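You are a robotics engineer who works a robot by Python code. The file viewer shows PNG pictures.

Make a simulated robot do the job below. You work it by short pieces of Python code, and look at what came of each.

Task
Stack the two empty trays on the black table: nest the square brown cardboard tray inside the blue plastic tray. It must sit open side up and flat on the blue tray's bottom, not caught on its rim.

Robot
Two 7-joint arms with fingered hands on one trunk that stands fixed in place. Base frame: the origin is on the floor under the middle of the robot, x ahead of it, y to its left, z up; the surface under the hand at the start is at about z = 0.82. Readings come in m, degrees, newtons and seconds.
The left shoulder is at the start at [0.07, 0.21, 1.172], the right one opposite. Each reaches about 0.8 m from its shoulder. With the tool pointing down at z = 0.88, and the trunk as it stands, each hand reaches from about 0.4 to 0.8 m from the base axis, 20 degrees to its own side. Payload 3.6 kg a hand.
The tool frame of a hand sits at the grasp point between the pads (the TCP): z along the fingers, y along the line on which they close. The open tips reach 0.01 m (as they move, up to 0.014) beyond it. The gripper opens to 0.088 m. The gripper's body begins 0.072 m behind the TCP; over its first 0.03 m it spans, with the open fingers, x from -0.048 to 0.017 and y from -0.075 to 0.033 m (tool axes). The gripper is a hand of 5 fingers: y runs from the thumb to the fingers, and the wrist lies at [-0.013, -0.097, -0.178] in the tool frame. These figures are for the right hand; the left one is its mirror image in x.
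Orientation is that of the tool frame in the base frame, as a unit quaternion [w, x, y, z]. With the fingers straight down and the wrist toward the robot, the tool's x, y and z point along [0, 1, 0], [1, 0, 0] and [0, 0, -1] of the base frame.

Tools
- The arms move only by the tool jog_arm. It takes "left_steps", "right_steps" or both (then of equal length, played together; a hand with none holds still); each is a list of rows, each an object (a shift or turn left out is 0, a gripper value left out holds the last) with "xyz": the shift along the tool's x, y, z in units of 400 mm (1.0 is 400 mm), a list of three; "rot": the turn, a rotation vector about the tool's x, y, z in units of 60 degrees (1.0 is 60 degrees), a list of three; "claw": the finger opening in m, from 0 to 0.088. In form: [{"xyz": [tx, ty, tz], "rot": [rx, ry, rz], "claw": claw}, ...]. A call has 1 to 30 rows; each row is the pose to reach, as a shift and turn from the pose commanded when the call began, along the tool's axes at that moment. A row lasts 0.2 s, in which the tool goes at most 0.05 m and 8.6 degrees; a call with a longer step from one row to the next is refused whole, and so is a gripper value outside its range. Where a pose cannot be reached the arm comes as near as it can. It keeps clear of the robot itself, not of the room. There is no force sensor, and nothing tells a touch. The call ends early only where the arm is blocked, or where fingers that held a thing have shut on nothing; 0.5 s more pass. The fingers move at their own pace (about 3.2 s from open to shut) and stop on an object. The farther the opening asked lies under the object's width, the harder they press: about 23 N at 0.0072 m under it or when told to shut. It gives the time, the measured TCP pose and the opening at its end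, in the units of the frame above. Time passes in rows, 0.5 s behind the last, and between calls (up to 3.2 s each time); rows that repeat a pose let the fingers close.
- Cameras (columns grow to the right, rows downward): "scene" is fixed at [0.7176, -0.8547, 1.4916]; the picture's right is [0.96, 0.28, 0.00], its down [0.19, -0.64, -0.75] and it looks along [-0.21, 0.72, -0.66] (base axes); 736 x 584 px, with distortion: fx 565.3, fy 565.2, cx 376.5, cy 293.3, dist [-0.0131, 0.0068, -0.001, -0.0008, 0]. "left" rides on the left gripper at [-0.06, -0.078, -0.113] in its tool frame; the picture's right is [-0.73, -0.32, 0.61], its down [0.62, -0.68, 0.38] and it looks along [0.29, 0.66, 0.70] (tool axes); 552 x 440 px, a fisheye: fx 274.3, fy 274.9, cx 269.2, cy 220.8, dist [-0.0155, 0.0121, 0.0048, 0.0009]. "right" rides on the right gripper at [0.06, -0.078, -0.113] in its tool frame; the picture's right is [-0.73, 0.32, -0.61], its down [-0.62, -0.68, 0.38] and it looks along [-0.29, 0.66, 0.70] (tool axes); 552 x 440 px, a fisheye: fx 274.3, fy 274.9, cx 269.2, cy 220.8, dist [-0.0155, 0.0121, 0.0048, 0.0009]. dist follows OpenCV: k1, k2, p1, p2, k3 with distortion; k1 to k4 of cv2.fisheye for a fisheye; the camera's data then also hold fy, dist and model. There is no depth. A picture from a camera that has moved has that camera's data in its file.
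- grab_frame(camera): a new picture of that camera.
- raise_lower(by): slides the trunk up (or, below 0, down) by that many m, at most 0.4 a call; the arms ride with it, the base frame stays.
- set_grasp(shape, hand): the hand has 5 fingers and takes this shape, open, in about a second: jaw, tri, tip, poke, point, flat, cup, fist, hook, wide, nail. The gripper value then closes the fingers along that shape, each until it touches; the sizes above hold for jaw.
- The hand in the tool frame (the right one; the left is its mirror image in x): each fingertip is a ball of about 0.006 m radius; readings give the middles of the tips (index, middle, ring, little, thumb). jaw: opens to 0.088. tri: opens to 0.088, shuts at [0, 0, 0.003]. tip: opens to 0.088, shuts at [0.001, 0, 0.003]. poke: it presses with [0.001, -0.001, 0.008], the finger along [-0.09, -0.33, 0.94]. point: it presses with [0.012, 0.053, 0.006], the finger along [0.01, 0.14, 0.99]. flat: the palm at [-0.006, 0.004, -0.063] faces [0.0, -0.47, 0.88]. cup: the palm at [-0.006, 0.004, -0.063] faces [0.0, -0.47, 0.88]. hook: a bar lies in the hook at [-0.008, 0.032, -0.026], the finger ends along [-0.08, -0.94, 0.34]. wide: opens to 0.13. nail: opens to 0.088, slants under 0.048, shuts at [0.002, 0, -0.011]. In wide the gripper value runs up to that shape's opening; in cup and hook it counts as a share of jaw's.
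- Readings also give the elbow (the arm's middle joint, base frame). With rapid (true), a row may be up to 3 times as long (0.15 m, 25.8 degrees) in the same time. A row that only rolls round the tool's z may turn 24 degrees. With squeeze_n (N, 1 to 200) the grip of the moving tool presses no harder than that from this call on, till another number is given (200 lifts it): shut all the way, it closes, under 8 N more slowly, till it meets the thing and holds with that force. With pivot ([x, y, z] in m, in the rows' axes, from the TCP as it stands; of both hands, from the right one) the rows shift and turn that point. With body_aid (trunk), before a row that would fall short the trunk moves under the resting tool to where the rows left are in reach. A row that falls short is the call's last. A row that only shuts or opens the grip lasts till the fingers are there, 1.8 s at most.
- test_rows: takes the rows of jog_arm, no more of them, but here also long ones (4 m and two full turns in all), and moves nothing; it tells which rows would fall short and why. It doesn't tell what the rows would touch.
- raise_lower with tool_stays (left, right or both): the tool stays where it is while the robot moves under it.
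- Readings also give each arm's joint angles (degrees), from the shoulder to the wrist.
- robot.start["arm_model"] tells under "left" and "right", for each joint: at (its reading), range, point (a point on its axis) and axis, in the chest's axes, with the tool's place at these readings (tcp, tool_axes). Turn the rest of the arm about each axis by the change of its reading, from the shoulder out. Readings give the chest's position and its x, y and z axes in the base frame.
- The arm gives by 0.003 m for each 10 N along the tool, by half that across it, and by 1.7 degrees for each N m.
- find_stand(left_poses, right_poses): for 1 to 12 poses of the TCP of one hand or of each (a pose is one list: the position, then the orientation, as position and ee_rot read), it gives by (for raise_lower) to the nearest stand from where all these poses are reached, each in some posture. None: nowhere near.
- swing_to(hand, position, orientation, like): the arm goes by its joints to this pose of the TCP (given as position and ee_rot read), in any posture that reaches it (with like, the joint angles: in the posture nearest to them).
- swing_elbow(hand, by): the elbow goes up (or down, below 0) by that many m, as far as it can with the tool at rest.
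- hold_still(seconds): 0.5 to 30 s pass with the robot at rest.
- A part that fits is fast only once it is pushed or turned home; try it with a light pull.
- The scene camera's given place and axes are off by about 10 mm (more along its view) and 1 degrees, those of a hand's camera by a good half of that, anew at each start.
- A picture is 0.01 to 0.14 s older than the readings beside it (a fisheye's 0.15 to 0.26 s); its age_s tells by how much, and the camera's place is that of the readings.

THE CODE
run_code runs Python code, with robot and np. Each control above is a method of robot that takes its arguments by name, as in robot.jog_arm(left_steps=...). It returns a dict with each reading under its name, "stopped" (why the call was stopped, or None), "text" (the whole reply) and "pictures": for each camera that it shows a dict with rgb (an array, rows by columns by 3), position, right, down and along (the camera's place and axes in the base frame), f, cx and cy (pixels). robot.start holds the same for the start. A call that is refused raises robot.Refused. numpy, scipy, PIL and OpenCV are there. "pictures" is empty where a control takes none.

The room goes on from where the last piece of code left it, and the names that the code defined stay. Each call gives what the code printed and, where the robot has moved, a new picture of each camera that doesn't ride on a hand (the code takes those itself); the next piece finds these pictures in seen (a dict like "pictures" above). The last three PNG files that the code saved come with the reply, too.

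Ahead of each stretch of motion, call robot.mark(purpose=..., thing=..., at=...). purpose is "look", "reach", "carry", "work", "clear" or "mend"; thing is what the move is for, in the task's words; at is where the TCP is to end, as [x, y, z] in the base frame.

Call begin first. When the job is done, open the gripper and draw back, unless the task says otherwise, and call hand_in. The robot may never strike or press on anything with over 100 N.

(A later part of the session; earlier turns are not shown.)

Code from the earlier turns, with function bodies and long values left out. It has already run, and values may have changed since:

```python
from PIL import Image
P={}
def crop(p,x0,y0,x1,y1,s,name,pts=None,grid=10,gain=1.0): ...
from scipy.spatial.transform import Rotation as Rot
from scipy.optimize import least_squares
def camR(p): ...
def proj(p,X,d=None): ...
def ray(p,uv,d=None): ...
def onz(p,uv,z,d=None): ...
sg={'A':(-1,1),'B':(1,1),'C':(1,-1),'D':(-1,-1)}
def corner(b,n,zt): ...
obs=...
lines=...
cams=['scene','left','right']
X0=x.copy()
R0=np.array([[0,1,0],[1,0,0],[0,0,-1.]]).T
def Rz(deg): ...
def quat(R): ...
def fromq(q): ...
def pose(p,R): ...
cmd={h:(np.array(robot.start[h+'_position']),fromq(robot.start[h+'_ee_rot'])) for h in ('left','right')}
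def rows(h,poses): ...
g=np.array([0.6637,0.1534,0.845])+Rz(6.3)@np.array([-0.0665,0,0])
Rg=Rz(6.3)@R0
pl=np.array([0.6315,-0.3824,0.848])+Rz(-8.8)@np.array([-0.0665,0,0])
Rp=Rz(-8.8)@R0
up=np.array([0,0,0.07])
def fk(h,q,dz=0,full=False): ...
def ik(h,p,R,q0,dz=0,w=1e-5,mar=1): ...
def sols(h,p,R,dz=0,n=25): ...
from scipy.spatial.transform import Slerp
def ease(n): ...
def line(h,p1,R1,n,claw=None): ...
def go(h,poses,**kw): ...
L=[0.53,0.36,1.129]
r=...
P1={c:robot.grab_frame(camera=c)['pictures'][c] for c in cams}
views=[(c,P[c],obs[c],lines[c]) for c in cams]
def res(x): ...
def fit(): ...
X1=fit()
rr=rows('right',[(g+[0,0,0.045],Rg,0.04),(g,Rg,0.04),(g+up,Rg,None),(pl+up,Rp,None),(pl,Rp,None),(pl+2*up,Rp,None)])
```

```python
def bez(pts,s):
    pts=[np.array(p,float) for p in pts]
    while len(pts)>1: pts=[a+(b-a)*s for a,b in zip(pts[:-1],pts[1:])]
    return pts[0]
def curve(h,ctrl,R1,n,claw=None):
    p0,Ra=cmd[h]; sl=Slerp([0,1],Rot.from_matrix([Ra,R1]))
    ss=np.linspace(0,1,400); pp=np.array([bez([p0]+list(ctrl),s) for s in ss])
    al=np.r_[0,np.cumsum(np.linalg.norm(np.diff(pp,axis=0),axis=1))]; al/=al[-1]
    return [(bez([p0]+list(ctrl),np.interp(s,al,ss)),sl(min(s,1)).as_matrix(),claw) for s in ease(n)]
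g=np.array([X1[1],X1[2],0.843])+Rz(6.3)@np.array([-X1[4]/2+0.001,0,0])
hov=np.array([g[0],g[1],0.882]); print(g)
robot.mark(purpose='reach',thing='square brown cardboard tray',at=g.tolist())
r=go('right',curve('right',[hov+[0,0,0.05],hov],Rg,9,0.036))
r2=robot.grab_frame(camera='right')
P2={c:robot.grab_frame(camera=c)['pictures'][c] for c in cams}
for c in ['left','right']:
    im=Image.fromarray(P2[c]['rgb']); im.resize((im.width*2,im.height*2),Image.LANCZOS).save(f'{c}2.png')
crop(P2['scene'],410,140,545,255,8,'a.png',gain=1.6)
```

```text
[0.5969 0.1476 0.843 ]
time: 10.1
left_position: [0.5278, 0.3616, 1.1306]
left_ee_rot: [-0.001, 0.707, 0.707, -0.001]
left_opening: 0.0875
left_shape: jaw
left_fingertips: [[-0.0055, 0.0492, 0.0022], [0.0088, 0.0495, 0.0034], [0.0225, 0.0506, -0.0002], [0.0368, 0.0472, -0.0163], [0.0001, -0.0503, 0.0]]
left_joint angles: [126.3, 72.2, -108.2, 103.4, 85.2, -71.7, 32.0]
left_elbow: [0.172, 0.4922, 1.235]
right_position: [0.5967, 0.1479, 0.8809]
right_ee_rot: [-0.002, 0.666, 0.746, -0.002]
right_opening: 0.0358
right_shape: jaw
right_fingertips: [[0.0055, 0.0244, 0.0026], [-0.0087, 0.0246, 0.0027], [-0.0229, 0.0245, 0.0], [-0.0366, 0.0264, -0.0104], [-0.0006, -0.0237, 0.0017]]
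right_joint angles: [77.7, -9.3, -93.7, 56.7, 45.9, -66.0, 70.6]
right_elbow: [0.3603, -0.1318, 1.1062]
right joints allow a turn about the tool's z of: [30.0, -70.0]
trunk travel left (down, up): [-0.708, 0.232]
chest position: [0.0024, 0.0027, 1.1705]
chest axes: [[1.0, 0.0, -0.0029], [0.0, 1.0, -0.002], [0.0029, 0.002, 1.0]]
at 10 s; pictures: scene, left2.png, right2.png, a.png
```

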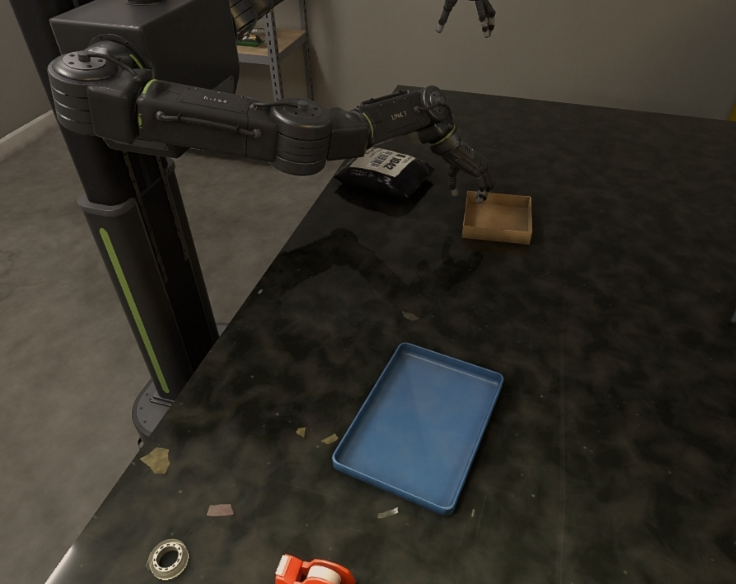

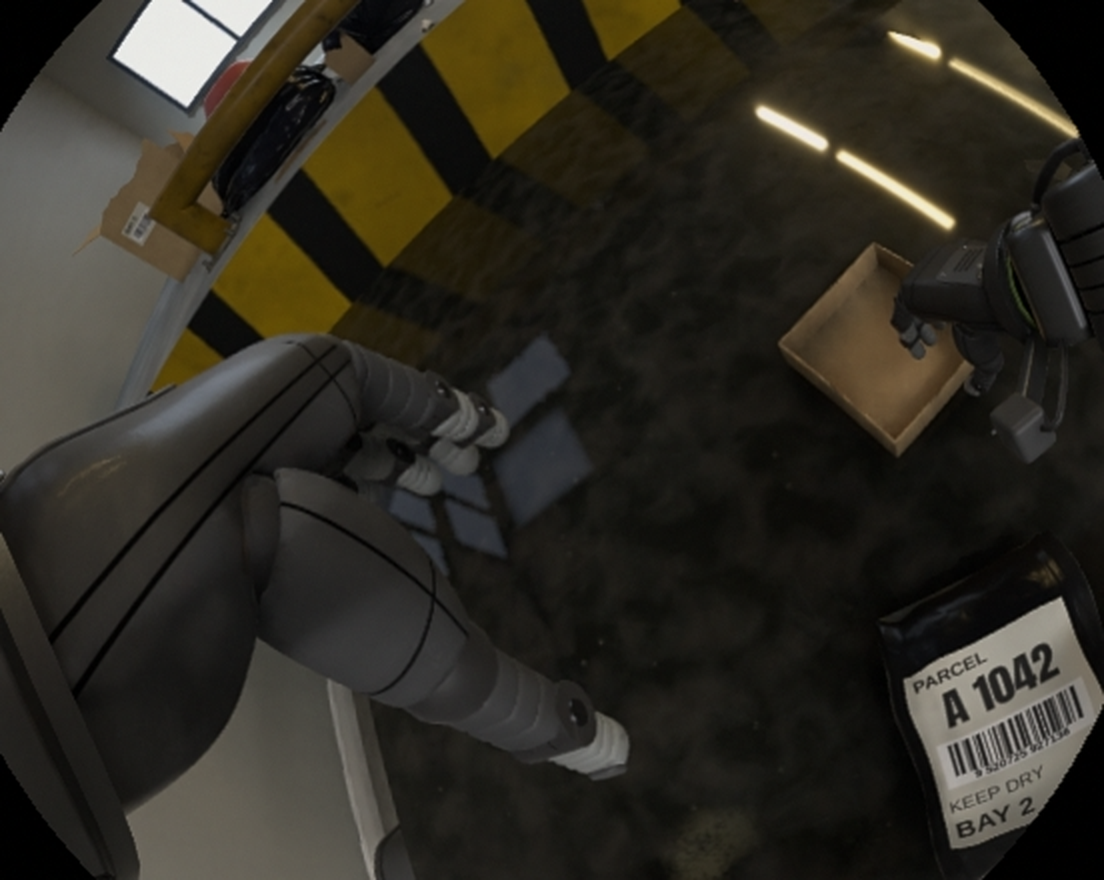

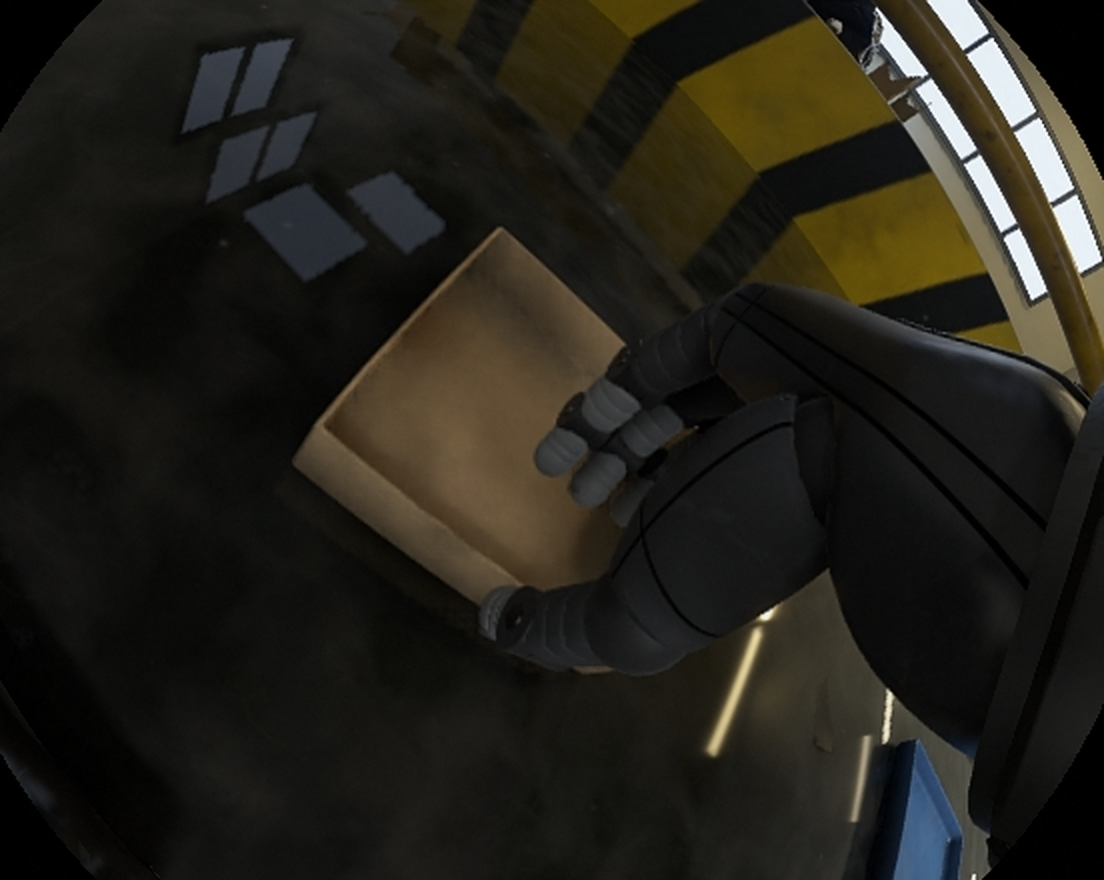

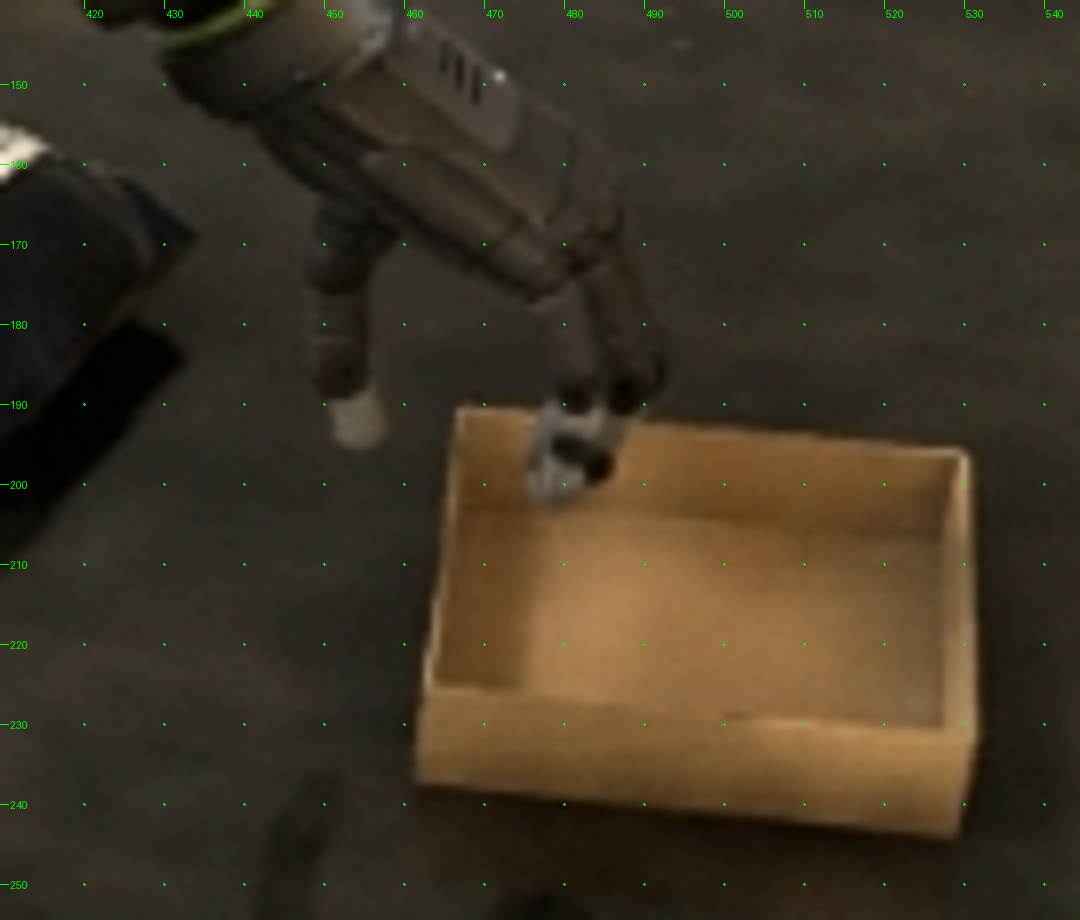

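```python
def tips(r,h='right'): return np.array(r[h+'_position'])+np.array(r[h+'_fingertips'])@fromq(r[h+'_ee_rot']).T
r_h=r
T2=tips(r_h)
def dcam(x,c): i=cams.index(c); return x[13+6*i:19+6*i]
allc=np.array([corner(X1[1:7],n,X1[0]) for n in ['A','B','C','D','Ab','Bb','Cb','Db']])
for c in cams: print(c,proj(P2[c],T2,dcam(X1,c)).round(1).tolist())
print(proj(P2['right'],allc,dcam(X1,'right')))
crop(P2['right'],135,100,345,345,5,'a.png',pts=proj(P2['right'],np.r_[T2,allc],dcam(X1,'right')),gain=1.7)
crop(P2['left'],435,140,510,235,11,'b.png',pts=proj(P2['left'],np.r_[T2,allc],dcam(X1,'left')),gain=2.2)
T0=np.r_[tips(robot.start),tips(robot.start,'left')]
print(proj(P['scene'],T0,dcam(X1,'scene')))
crop(P['scene'],295,60,510,225,6,'c.png',pts=proj(P['scene'],T0,dcam(X1,'scene')),gain=1.7)
```

```text
scene [[478.3, 196.8], [478.1, 200.5], [477.9, 203.1], [479.1, 202.4], [454.8, 195.8]]
left [[460.1, 173.8], [465.5, 167.3], [470.8, 159.9], [474.6, 149.0], [487.7, 189.5]]
right [[278.1, 231.0], [295.1, 245.4], [314.0, 257.8], [341.2, 263.0], [257.6, 307.6]]
[[155.521  208.207 ]
 [249.7098 109.9041]
 [349.6409 207.4034]
 [320.4071 332.2053]
 [143.1721 228.4022]
 [231.817  130.1862]
 [327.5255 219.2102]
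 [291.5408 335.9342]]
[[387.7733 204.1271]
 [385.6414 211.3991]
 [381.7763 214.7598]
 [377.3115 209.4515]
 [313.9217 195.0896]
 [487.9593  89.5321]
 [489.2761  87.0776]
 [491.3183  82.097 ]
 [491.6745  69.555 ]
 [431.236   81.0076]]
at 10 s; pictures: a.png, b.png, c.png
```

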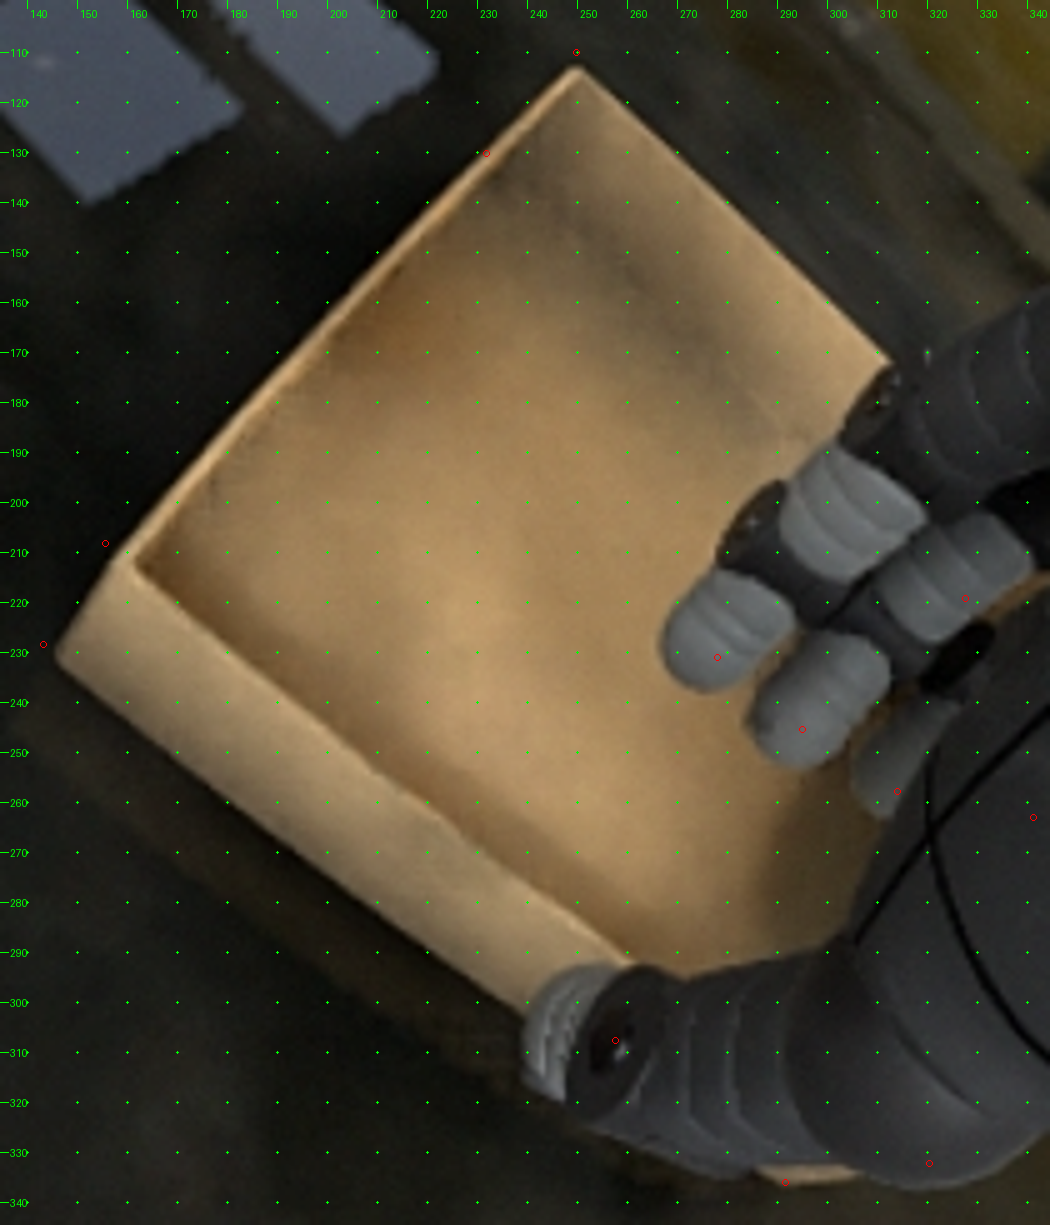

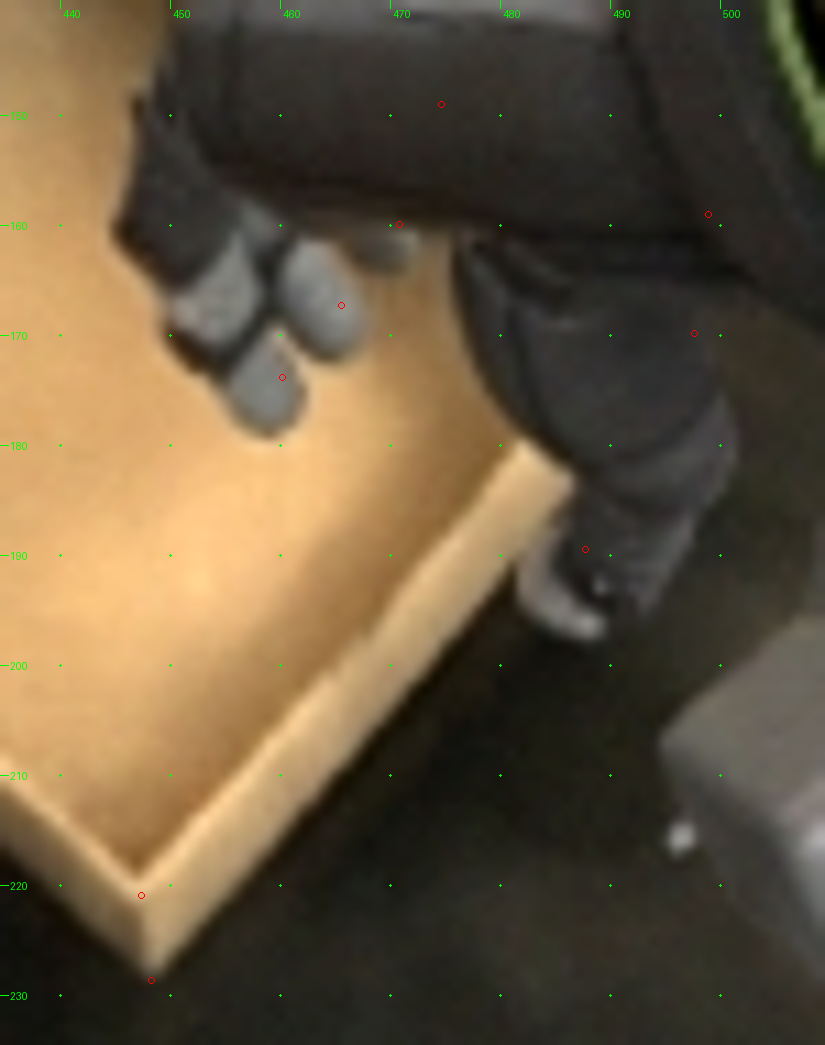

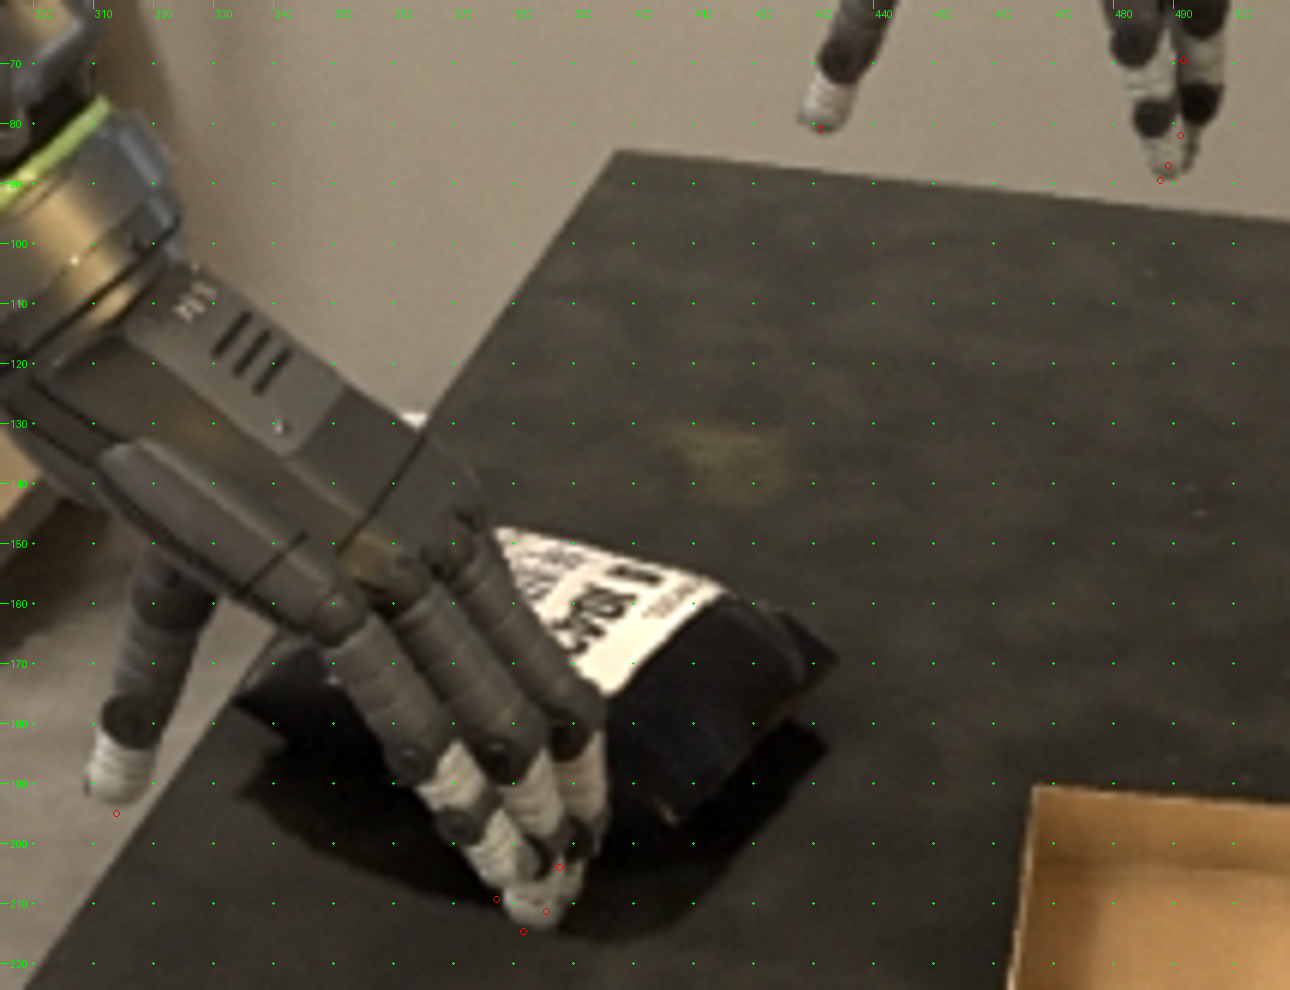

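```python
views.append(('right',P2['right'],{'A':(157.6,210.7),'Ab':(144.9,231.5),'B':(249.7,112.0)},[]))
known=[('scene',P['scene'],T0[4],(314.3,188.5),1.2),('scene',P['scene'],T0[9],(432,78),1),('scene',P['scene'],T0[5],(488.7,86),1),
('scene',P['scene'],T2[4],(454.5,192.7),0.8),('scene',P['scene'],T2[2],(478,200),1),
('left',P2['left'],T2[0],(458.8,175.5),0.8),('left',P2['left'],T2[1],(464.5,169),0.8),('left',P2['left'],T2[4],(485.7,192.8),1.5),
('right',P2['right'],T2[0],(277,227.5),2),('right',P2['right'],T2[1],(294,243.5),2),('right',P2['right'],T2[4],(251,306),4)]
res0=res
def res(x):
    r=list(res0(x))
    for c,p,Xk,uv,s in known: r+=list((proj(p,Xk,dcam(x,c))[0]-uv)/s)
    return np.array(r)
X2=fit(); print(res(X2)[-22:].round(1))
print(np.array([X2[1],X2[2],X2[0]+X2[6]])+Rz(np.degrees(X2[3]))@np.array([-X2[4]/2+0.001,0,0]))
```

```text
[ 0.8204  0.6652  0.1505  0.1108  0.1351  0.1355  0.031   0.6336 -0.3883 -0.1509  0.1689  0.2391  0.0229]
[0.0013 0.001  0.0008 0.0026 0.0005 0.0004 0.0005 0.0013 0.0013 0.0039 0.0008 0.0011 0.0011]
[[-0.0053  0.0014 -0.0151 -0.0004 -0.0134 -0.0008]
 [ 0.0027 -0.0033  0.0066 -0.0033  0.0097 -0.0039]
 [-0.      0.0042  0.0083  0.0029 -0.003  -0.002 ]]
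max res 1.7440896079630637 rms 0.5927616762545167
6.346948652467518 -8.645189448380993
[ 0.   1.3 -0.3 -0.6 -0.3  0.1  0.2  0.1 -0.2  0.1  0.3  0.  -0.  -0.1  0.8 -0.9 -0.6 -0.  -0.3 -0.6  0.8 -0. ]
[0.5991 0.1431 0.8514]
at 10 s; pictures: none, as the robot has not moved
```

```python
g=np.array([0.5990,0.1450,0.8405])
robot.mark(purpose='reach',thing='square brown cardboard tray',at=g.tolist())
ps=line('right',g,Rg,4,0.026)+[(g,Rg,0.0)]
r=go('right',ps,squeeze_n=20)
r3=robot.grab_frame(camera='right'); print(r3['text'])
P3={c:robot.grab_frame(camera=c)['pictures'][c] for c in cams}
allc=np.array([corner(X2[1:7],n,X2[0]) for n in ['A','B','C','D','Ab','Bb','Cb','Db']])
crop(P3['right'],130,60,400,350,4,'a.png',pts=proj(P3['right'],np.r_[tips(r),allc],dcam(X2,'right')),gain=1.7,grid=20)
crop(P3['left'],380,112,510,236,8,'b.png',pts=proj(P3['left'],np.r_[tips(r),allc],dcam(X2,'left')),gain=1.8)
crop(P3['scene'],430,160,545,255,9,'c.png',pts=proj(P3['scene'],np.r_[tips(r),allc],dcam(X2,'scene')),gain=1.6)
```

```text
time: 12.9
left_position: [0.5278, 0.3615, 1.1305]
left_ee_rot: [-0.001, 0.707, 0.707, -0.001]
left_opening: 0.0875
left_shape: jaw
left_fingertips: [[-0.0055, 0.0492, 0.0022], [0.0088, 0.0495, 0.0034], [0.0225, 0.0506, -0.0002], [0.0368, 0.0472, -0.0163], [0.0001, -0.0503, 0.0]]
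left_joint angles: [126.3, 72.2, -108.2, 103.4, 85.1, -71.7, 32.1]
left_elbow: [0.172, 0.4922, 1.235]
right_position: [0.599, 0.1447, 0.8396]
right_ee_rot: [-0.001, 0.666, 0.746, -0.001]
right_opening: 0.0
right_shape: jaw
right_fingertips: [[0.0072, 0.0035, 0.0032], [-0.0087, 0.0041, 0.0014], [-0.0227, 0.003, 0.0005], [-0.0358, 0.0021, -0.0103], [0.0006, -0.0061, 0.003]]
right_joint angles: [73.5, -10.7, -95.1, 51.6, 43.1, -61.6, 70.3]
right_elbow: [0.3543, -0.1238, 1.0864]
right joints allow a turn about the tool's z of: [20.0, -60.0]
trunk travel left (down, up): [-0.708, 0.232]
chest position: [0.0024, 0.0027, 1.1705]
chest axes: [[1.0, 0.0, -0.0029], [0.0, 1.0, -0.002], [0.0029, 0.002, 1.0]]
taken
at 13 s; pictures: scene, a.png, b.png, c.png
```

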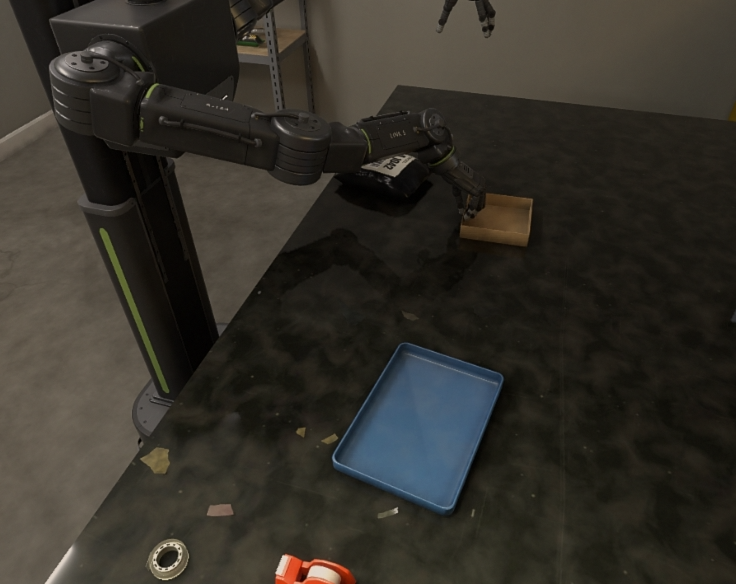

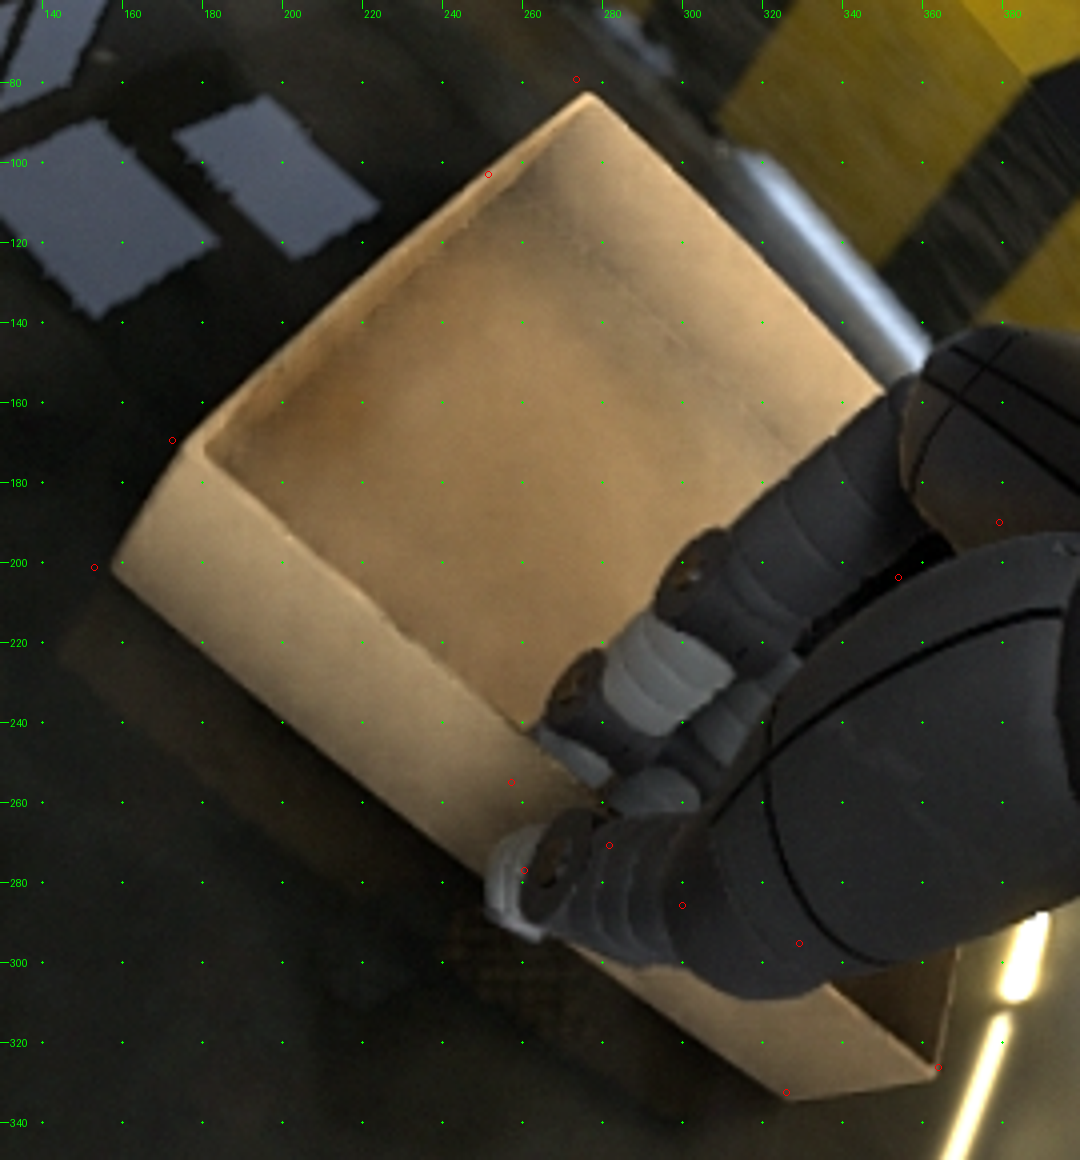

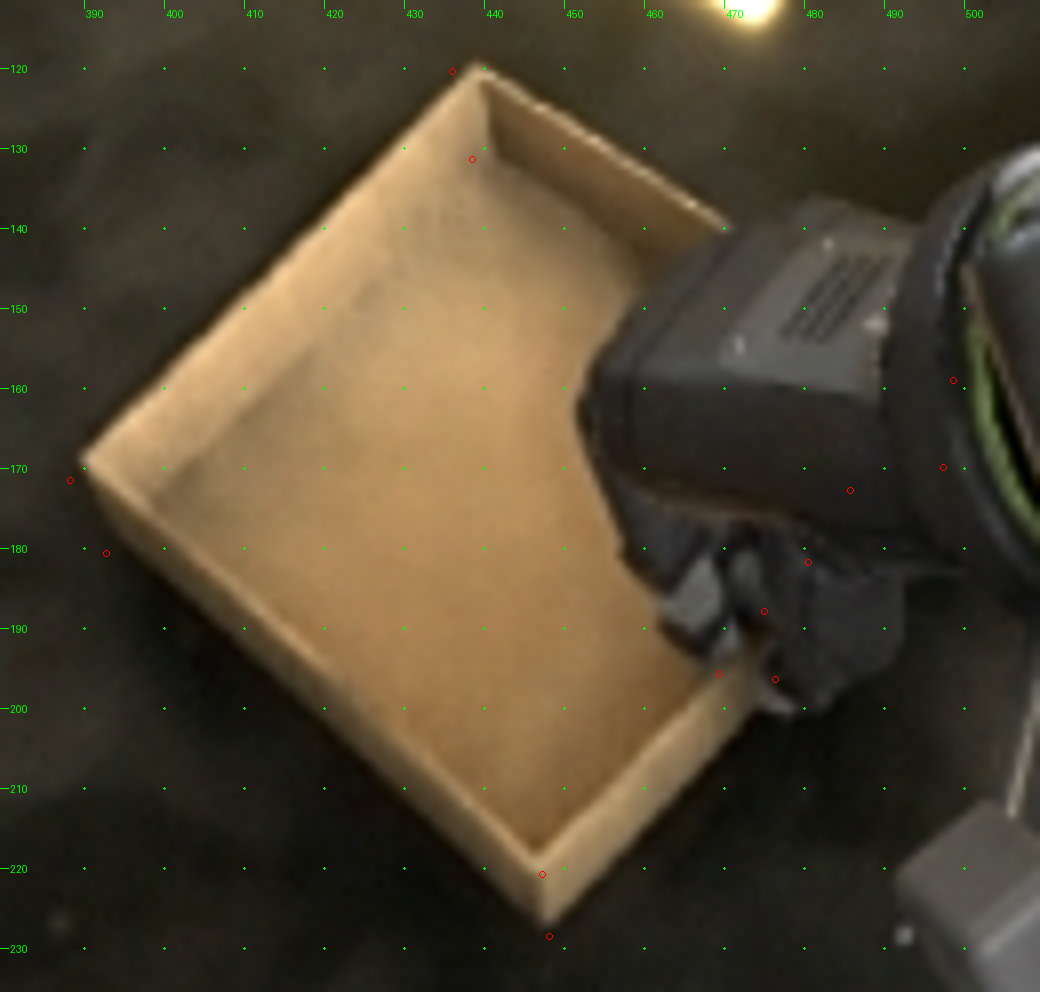

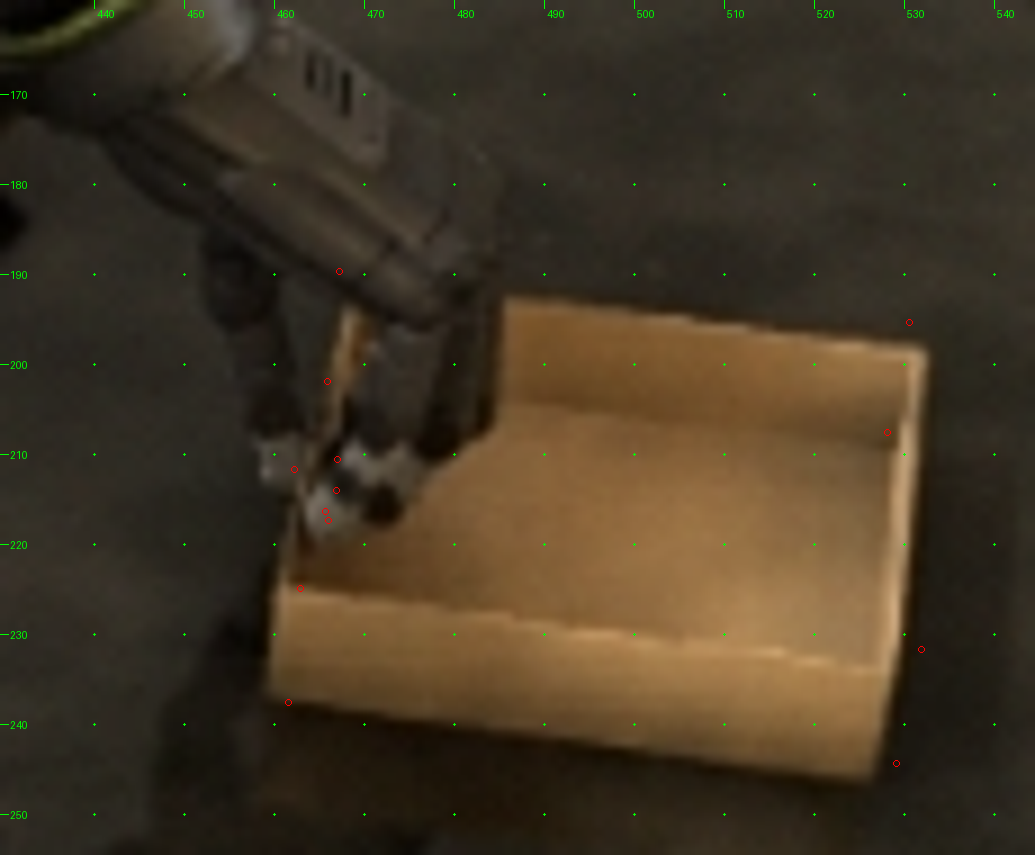

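```python
r_g=r
robot.mark(purpose='carry',thing='square brown cardboard tray',at=[0.571,-0.377,0.843])
p1=g+[-0.003,-0.03,0.075]
r=go('right',curve('right',[g+[0,0,0.06],p1],Rg,7))
P4={c:robot.grab_frame(camera=c)['pictures'][c] for c in cams}
crop(P4['right'],130,60,400,350,4,'a.png',gain=1.5,grid=20)
crop(P4['left'],380,70,540,220,7,'b.png',gain=1.6)
crop(P4['scene'],440,150,555,245,9,'c.png',gain=1.6)
```

```text
time: 15.0
left_position: [0.5278, 0.3617, 1.1305]
left_ee_rot: [-0.001, 0.707, 0.707, -0.001]
left_opening: 0.0875
left_shape: jaw
left_fingertips: [[-0.0055, 0.0492, 0.0022], [0.0088, 0.0495, 0.0034], [0.0225, 0.0506, -0.0002], [0.0368, 0.0472, -0.0163], [0.0001, -0.0503, 0.0]]
left_joint angles: [126.3, 72.2, -108.2, 103.4, 85.2, -71.7, 32.0]
left_elbow: [0.172, 0.4922, 1.235]
right_position: [0.5954, 0.1155, 0.9135]
right_ee_rot: [-0.001, 0.666, 0.746, -0.001]
right_opening: 0.0
right_shape: jaw
right_fingertips: [[0.0052, 0.0043, 0.0037], [-0.0087, 0.0041, 0.0014], [-0.0225, 0.0008, 0.0], [-0.0357, -0.0001, -0.0118], [0.0006, -0.0061, 0.003]]
right_joint angles: [79.8, -1.6, -89.9, 67.9, 45.9, -71.3, 70.3]
right_elbow: [0.3697, -0.1736, 1.1161]
right joints allow a turn about the tool's z of: [40.0, -90.0]
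trunk travel left (down, up): [-0.708, 0.232]
chest position: [0.0025, 0.0026, 1.1705]
chest axes: [[1.0, 0.0, -0.003], [0.0, 1.0, -0.0019], [0.003, 0.0019, 1.0]]
at 15 s; pictures: scene, a.png, b.png, c.png
```

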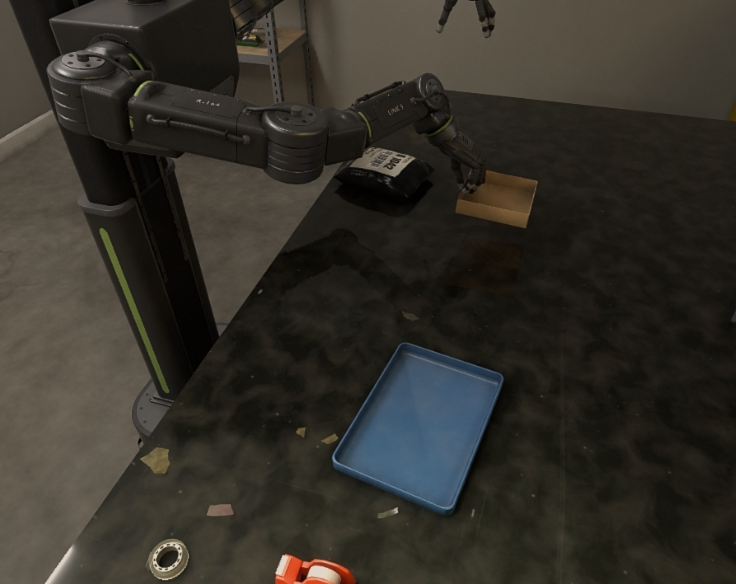

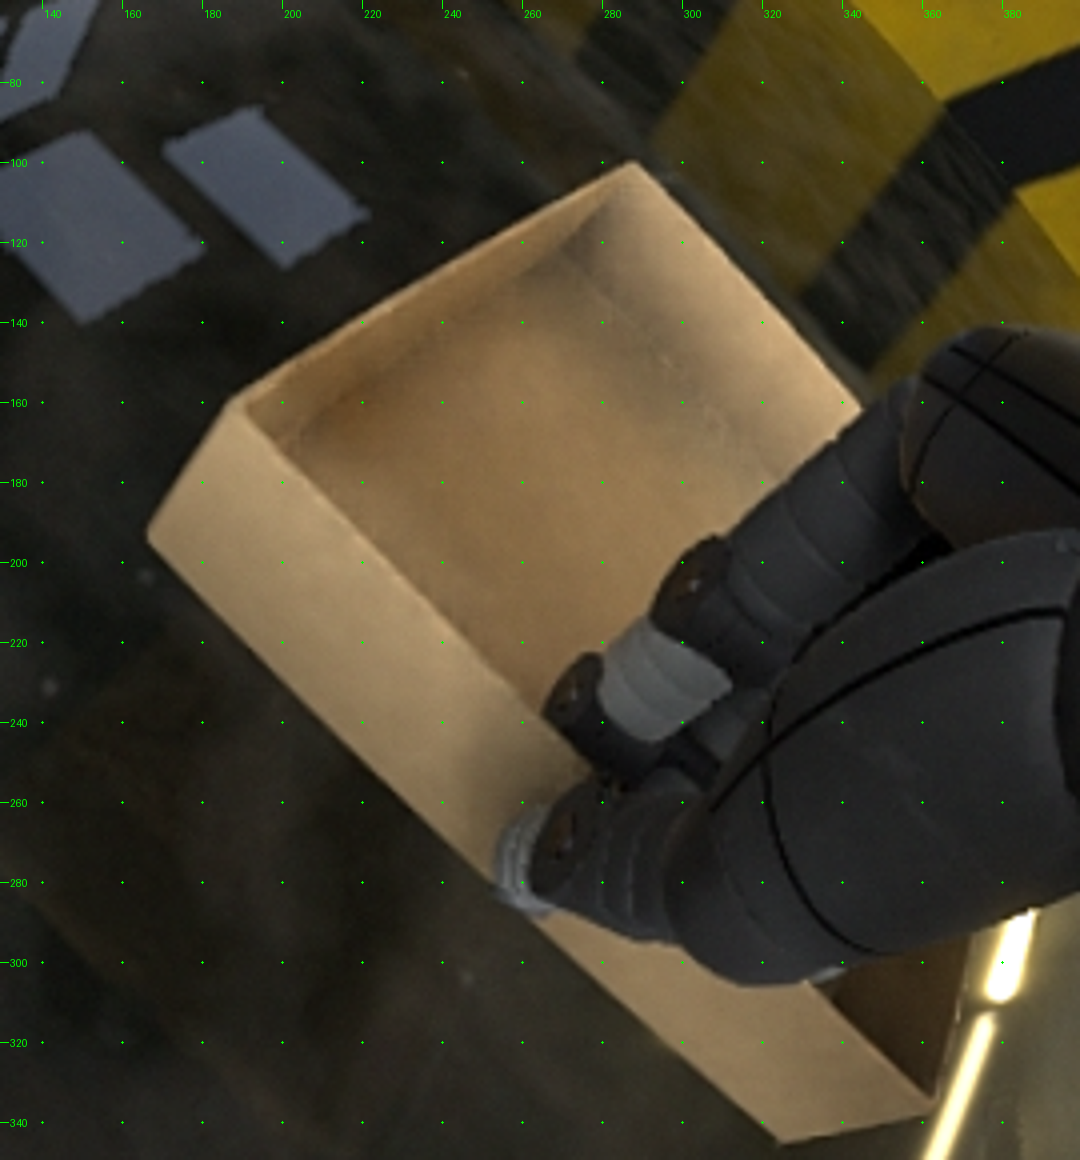

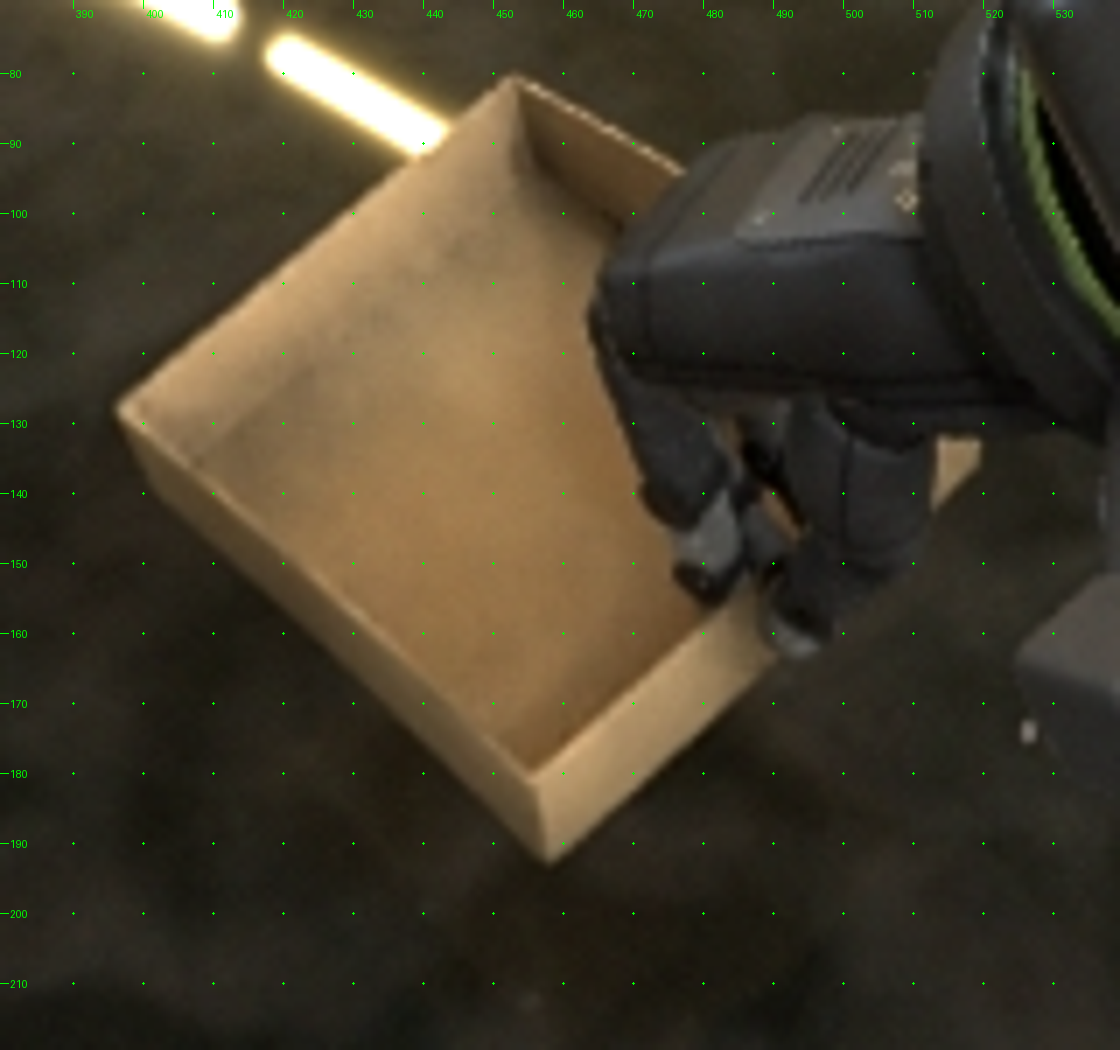

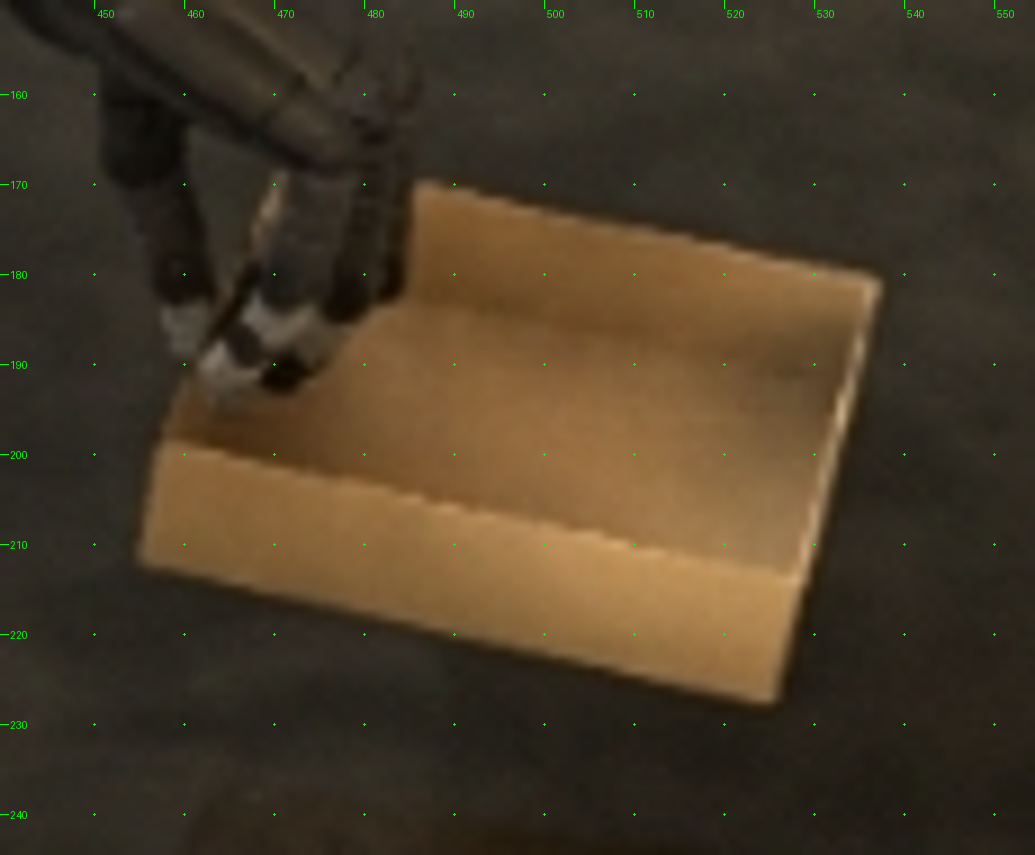

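```python
def loc(n): s=sg[n[0]]; return np.array([s[0]*X2[4]/2,s[1]*X2[5]/2,0 if n.endswith('b') else X2[6]])
def fitbox(PP,ob,x0):
    def f(x):
        R=Rot.from_euler('ZYX',x[3:],degrees=True).as_matrix(); r=[]
        for c in ob:
            for n,uv in ob[c].items(): r+=list(proj(PP[c],x[:3]+R@loc(n),dcam(X2,c))[0]-uv)
        return np.array(r)
    s=least_squares(f,x0); print('box',s.x,'res',s.fun.round(1))
    return s.x[:3],Rot.from_euler('ZYX',s.x[3:],degrees=True).as_matrix()
ob4={'right':{'A':(186.3,159.7),'Ab':(165.5,193.7),'B':(287.7,98.5),'D':(363.5,337.2),'Db':(324.5,345.5)},
'left':{'A':(456.3,181.5),'Ab':(458,193.5),'B':(395.6,127.7),'C':(452.7,79.7)},
'scene':{'B':(537.5,180.3),'C':(529.2,214.2),'Cb':(525.8,228),'D':(457,198.6),'Db':(454.7,212.2)}}
bp,bR=fitbox(P4,ob4,[0.66,0.12,0.89,0,0,0])
r_l=r
tp=np.array(r['right_position']); tR=fromq(r['right_ee_rot'])
inp=tR.T@(bp-tp); inR=tR.T@bR
print(inp,inR)
Rb=Rz(np.degrees(X2[9])); cb=np.array([X2[7],X2[8],X2[0]+0.003])+Rb@[0.003,0,0]
Rt=Rb@inR.T; pt=cb-Rt@inp
print(pt,Rt,Rot.from_matrix(Rt@R0.T).as_euler('ZYX',degrees=True))
print(robot.test_rows(right_steps=rows('right',[(pt+[0,0,0.05],Rt,None),(pt,Rt,None),(pt+[-0.02,0,0.15],Rt,None)]))['text'])
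```

```text
box [ 0.6618  0.1112  0.8912 -1.9635  2.8416 -1.7213] res [-0.6 -0.1 -1.6  0.   0.1  0.6  0.2  0.6  0.1  0.2 -0.4 -1.4  0.  -1.3  0.1 -0.4 -0.6 -0.5  0.6 -0.3  0.5  0.1  0.2  0.4  0.7  0.2  0.7  0.6]
[-0.0117  0.0655  0.0221] [[-0.1468  0.9889  0.0226]
 [ 0.9881  0.1455  0.0506]
 [ 0.0468  0.0297 -0.9985]]
[ 0.5701 -0.3772  0.8424] [[ 0.0036  0.9987  0.0507]
 [ 0.9997 -0.0047  0.0224]
 [ 0.0226  0.0506 -0.9985]] [-0.2697 -2.9009  1.2961]
every row is in reach
right fingertips at the last pose, as now bent (base frame): [[0.554, -0.372, 0.989], [0.554, -0.386, 0.99], [0.551, -0.4, 0.992], [0.549, -0.412, 1.003], [0.544, -0.376, 0.989]]
at 15 s; pictures: scene
```

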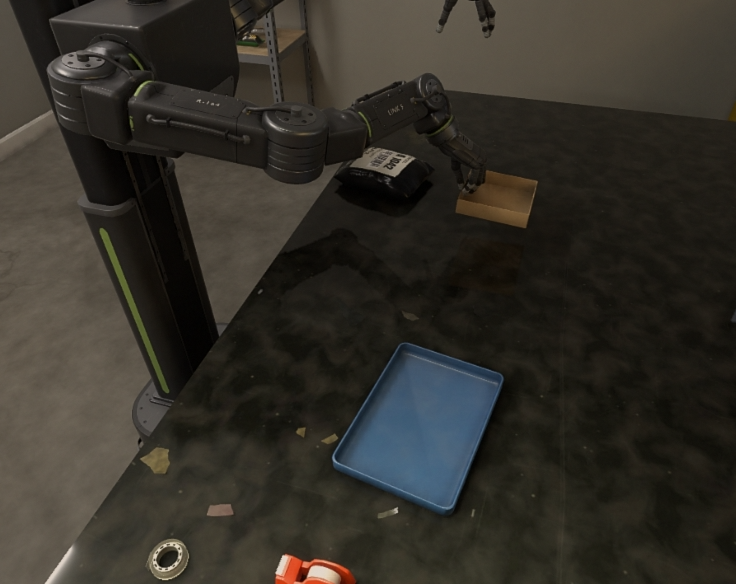

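```python
robot.mark(purpose='carry',thing='square brown cardboard tray',at=pt.tolist())
h2=pt+[0,0,0.045]
ps=curve('right',[cmd['right'][0]+[0,-0.15,0.015],h2+[0,0.04,0.045],h2],Rt,19)
print(max(np.linalg.norm(a[0]-b[0]) for a,b in zip(ps[:-1],ps[1:])))
r=go('right',ps)
P5={c:robot.grab_frame(camera=c)['pictures'][c] for c in cams}
tp=np.array(r['right_position']); tR=fromq(r['right_ee_rot'])
N8=['A','B','C','D','Ab','Bb','Cb','Db']
pred=np.array([tp+tR@(inp+inR@loc(n)) for n in N8])
blue=np.array([corner(X2[7:13],n,X2[0]) for n in 'ABCD'])
blp=np.array([blue[i]+(blue[(i+1)%4]-blue[i])*s for i in range(4) for s in (0.1,0.3,0.5,0.7,0.9)])
crop(P5['right'],80,60,420,400,3,'a.png',pts=proj(P5['right'],np.r_[pred,blp],dcam(X2,'right')),gain=1.4,grid=20)
crop(P5['scene'],320,320,515,525,6,'c.png',pts=proj(P5['scene'],np.r_[pred,blp],dcam(X2,'scene')),gain=1.5)
print(proj(P5['right'],pred,dcam(X2,'right')),proj(P5['scene'],pred,dcam(X2,'scene')))
```

```text
0.041226045435242144
time: 20.1
left_position: [0.5275, 0.3613, 1.1307]
left_ee_rot: [-0.001, 0.707, 0.707, -0.001]
left_opening: 0.0875
left_shape: jaw
left_fingertips: [[-0.0055, 0.0492, 0.0022], [0.0088, 0.0495, 0.0034], [0.0225, 0.0506, -0.0002], [0.0368, 0.0472, -0.0163], [0.0001, -0.0503, 0.0]]
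left_joint angles: [126.1, 72.2, -108.2, 103.2, 85.2, -71.5, 31.9]
left_elbow: [0.172, 0.4922, 1.235]
right_position: [0.5694, -0.3765, 0.8878]
right_ee_rot: [0.009, 0.708, 0.706, 0.026]
right_opening: 0.0
right_shape: jaw
right_fingertips: [[0.0079, 0.0006, 0.0033], [-0.0097, 0.005, 0.0026], [-0.0229, 0.0016, 0.0002], [-0.0351, 0.0039, -0.0105], [-0.0018, 0.0, -0.0006]]
right_joint angles: [77.9, 70.3, -94.2, 95.3, 59.8, -40.2, 40.5]
right_elbow: [0.1977, -0.4889, 1.1431]
right joints allow a turn about the tool's z of: [110.0, -90.0]
trunk travel left (down, up): [-0.708, 0.232]
chest position: [0.0026, -0.0011, 1.1713]
chest axes: [[1.0, 0.0, -0.0025], [0.0, 1.0, 0.0], [0.0025, 0.0, 1.0]]
[[185.4411 163.7773]
 [287.157  101.1867]
 [384.8948 214.0635]
 [362.382  339.8111]
 [163.7491 197.1003]
 [265.4279 123.4411]
 [359.5851 227.9503]
 [323.6241 347.3551]] [[400.6531 340.1603]
 [489.9212 369.9783]
 [457.3994 446.6662]
 [359.0292 408.6705]
 [400.2179 354.4449]
 [487.1593 384.2563]
 [455.2214 460.511 ]
 [359.6804 422.7759]]
at 20 s; pictures: scene, a.png, c.png
```

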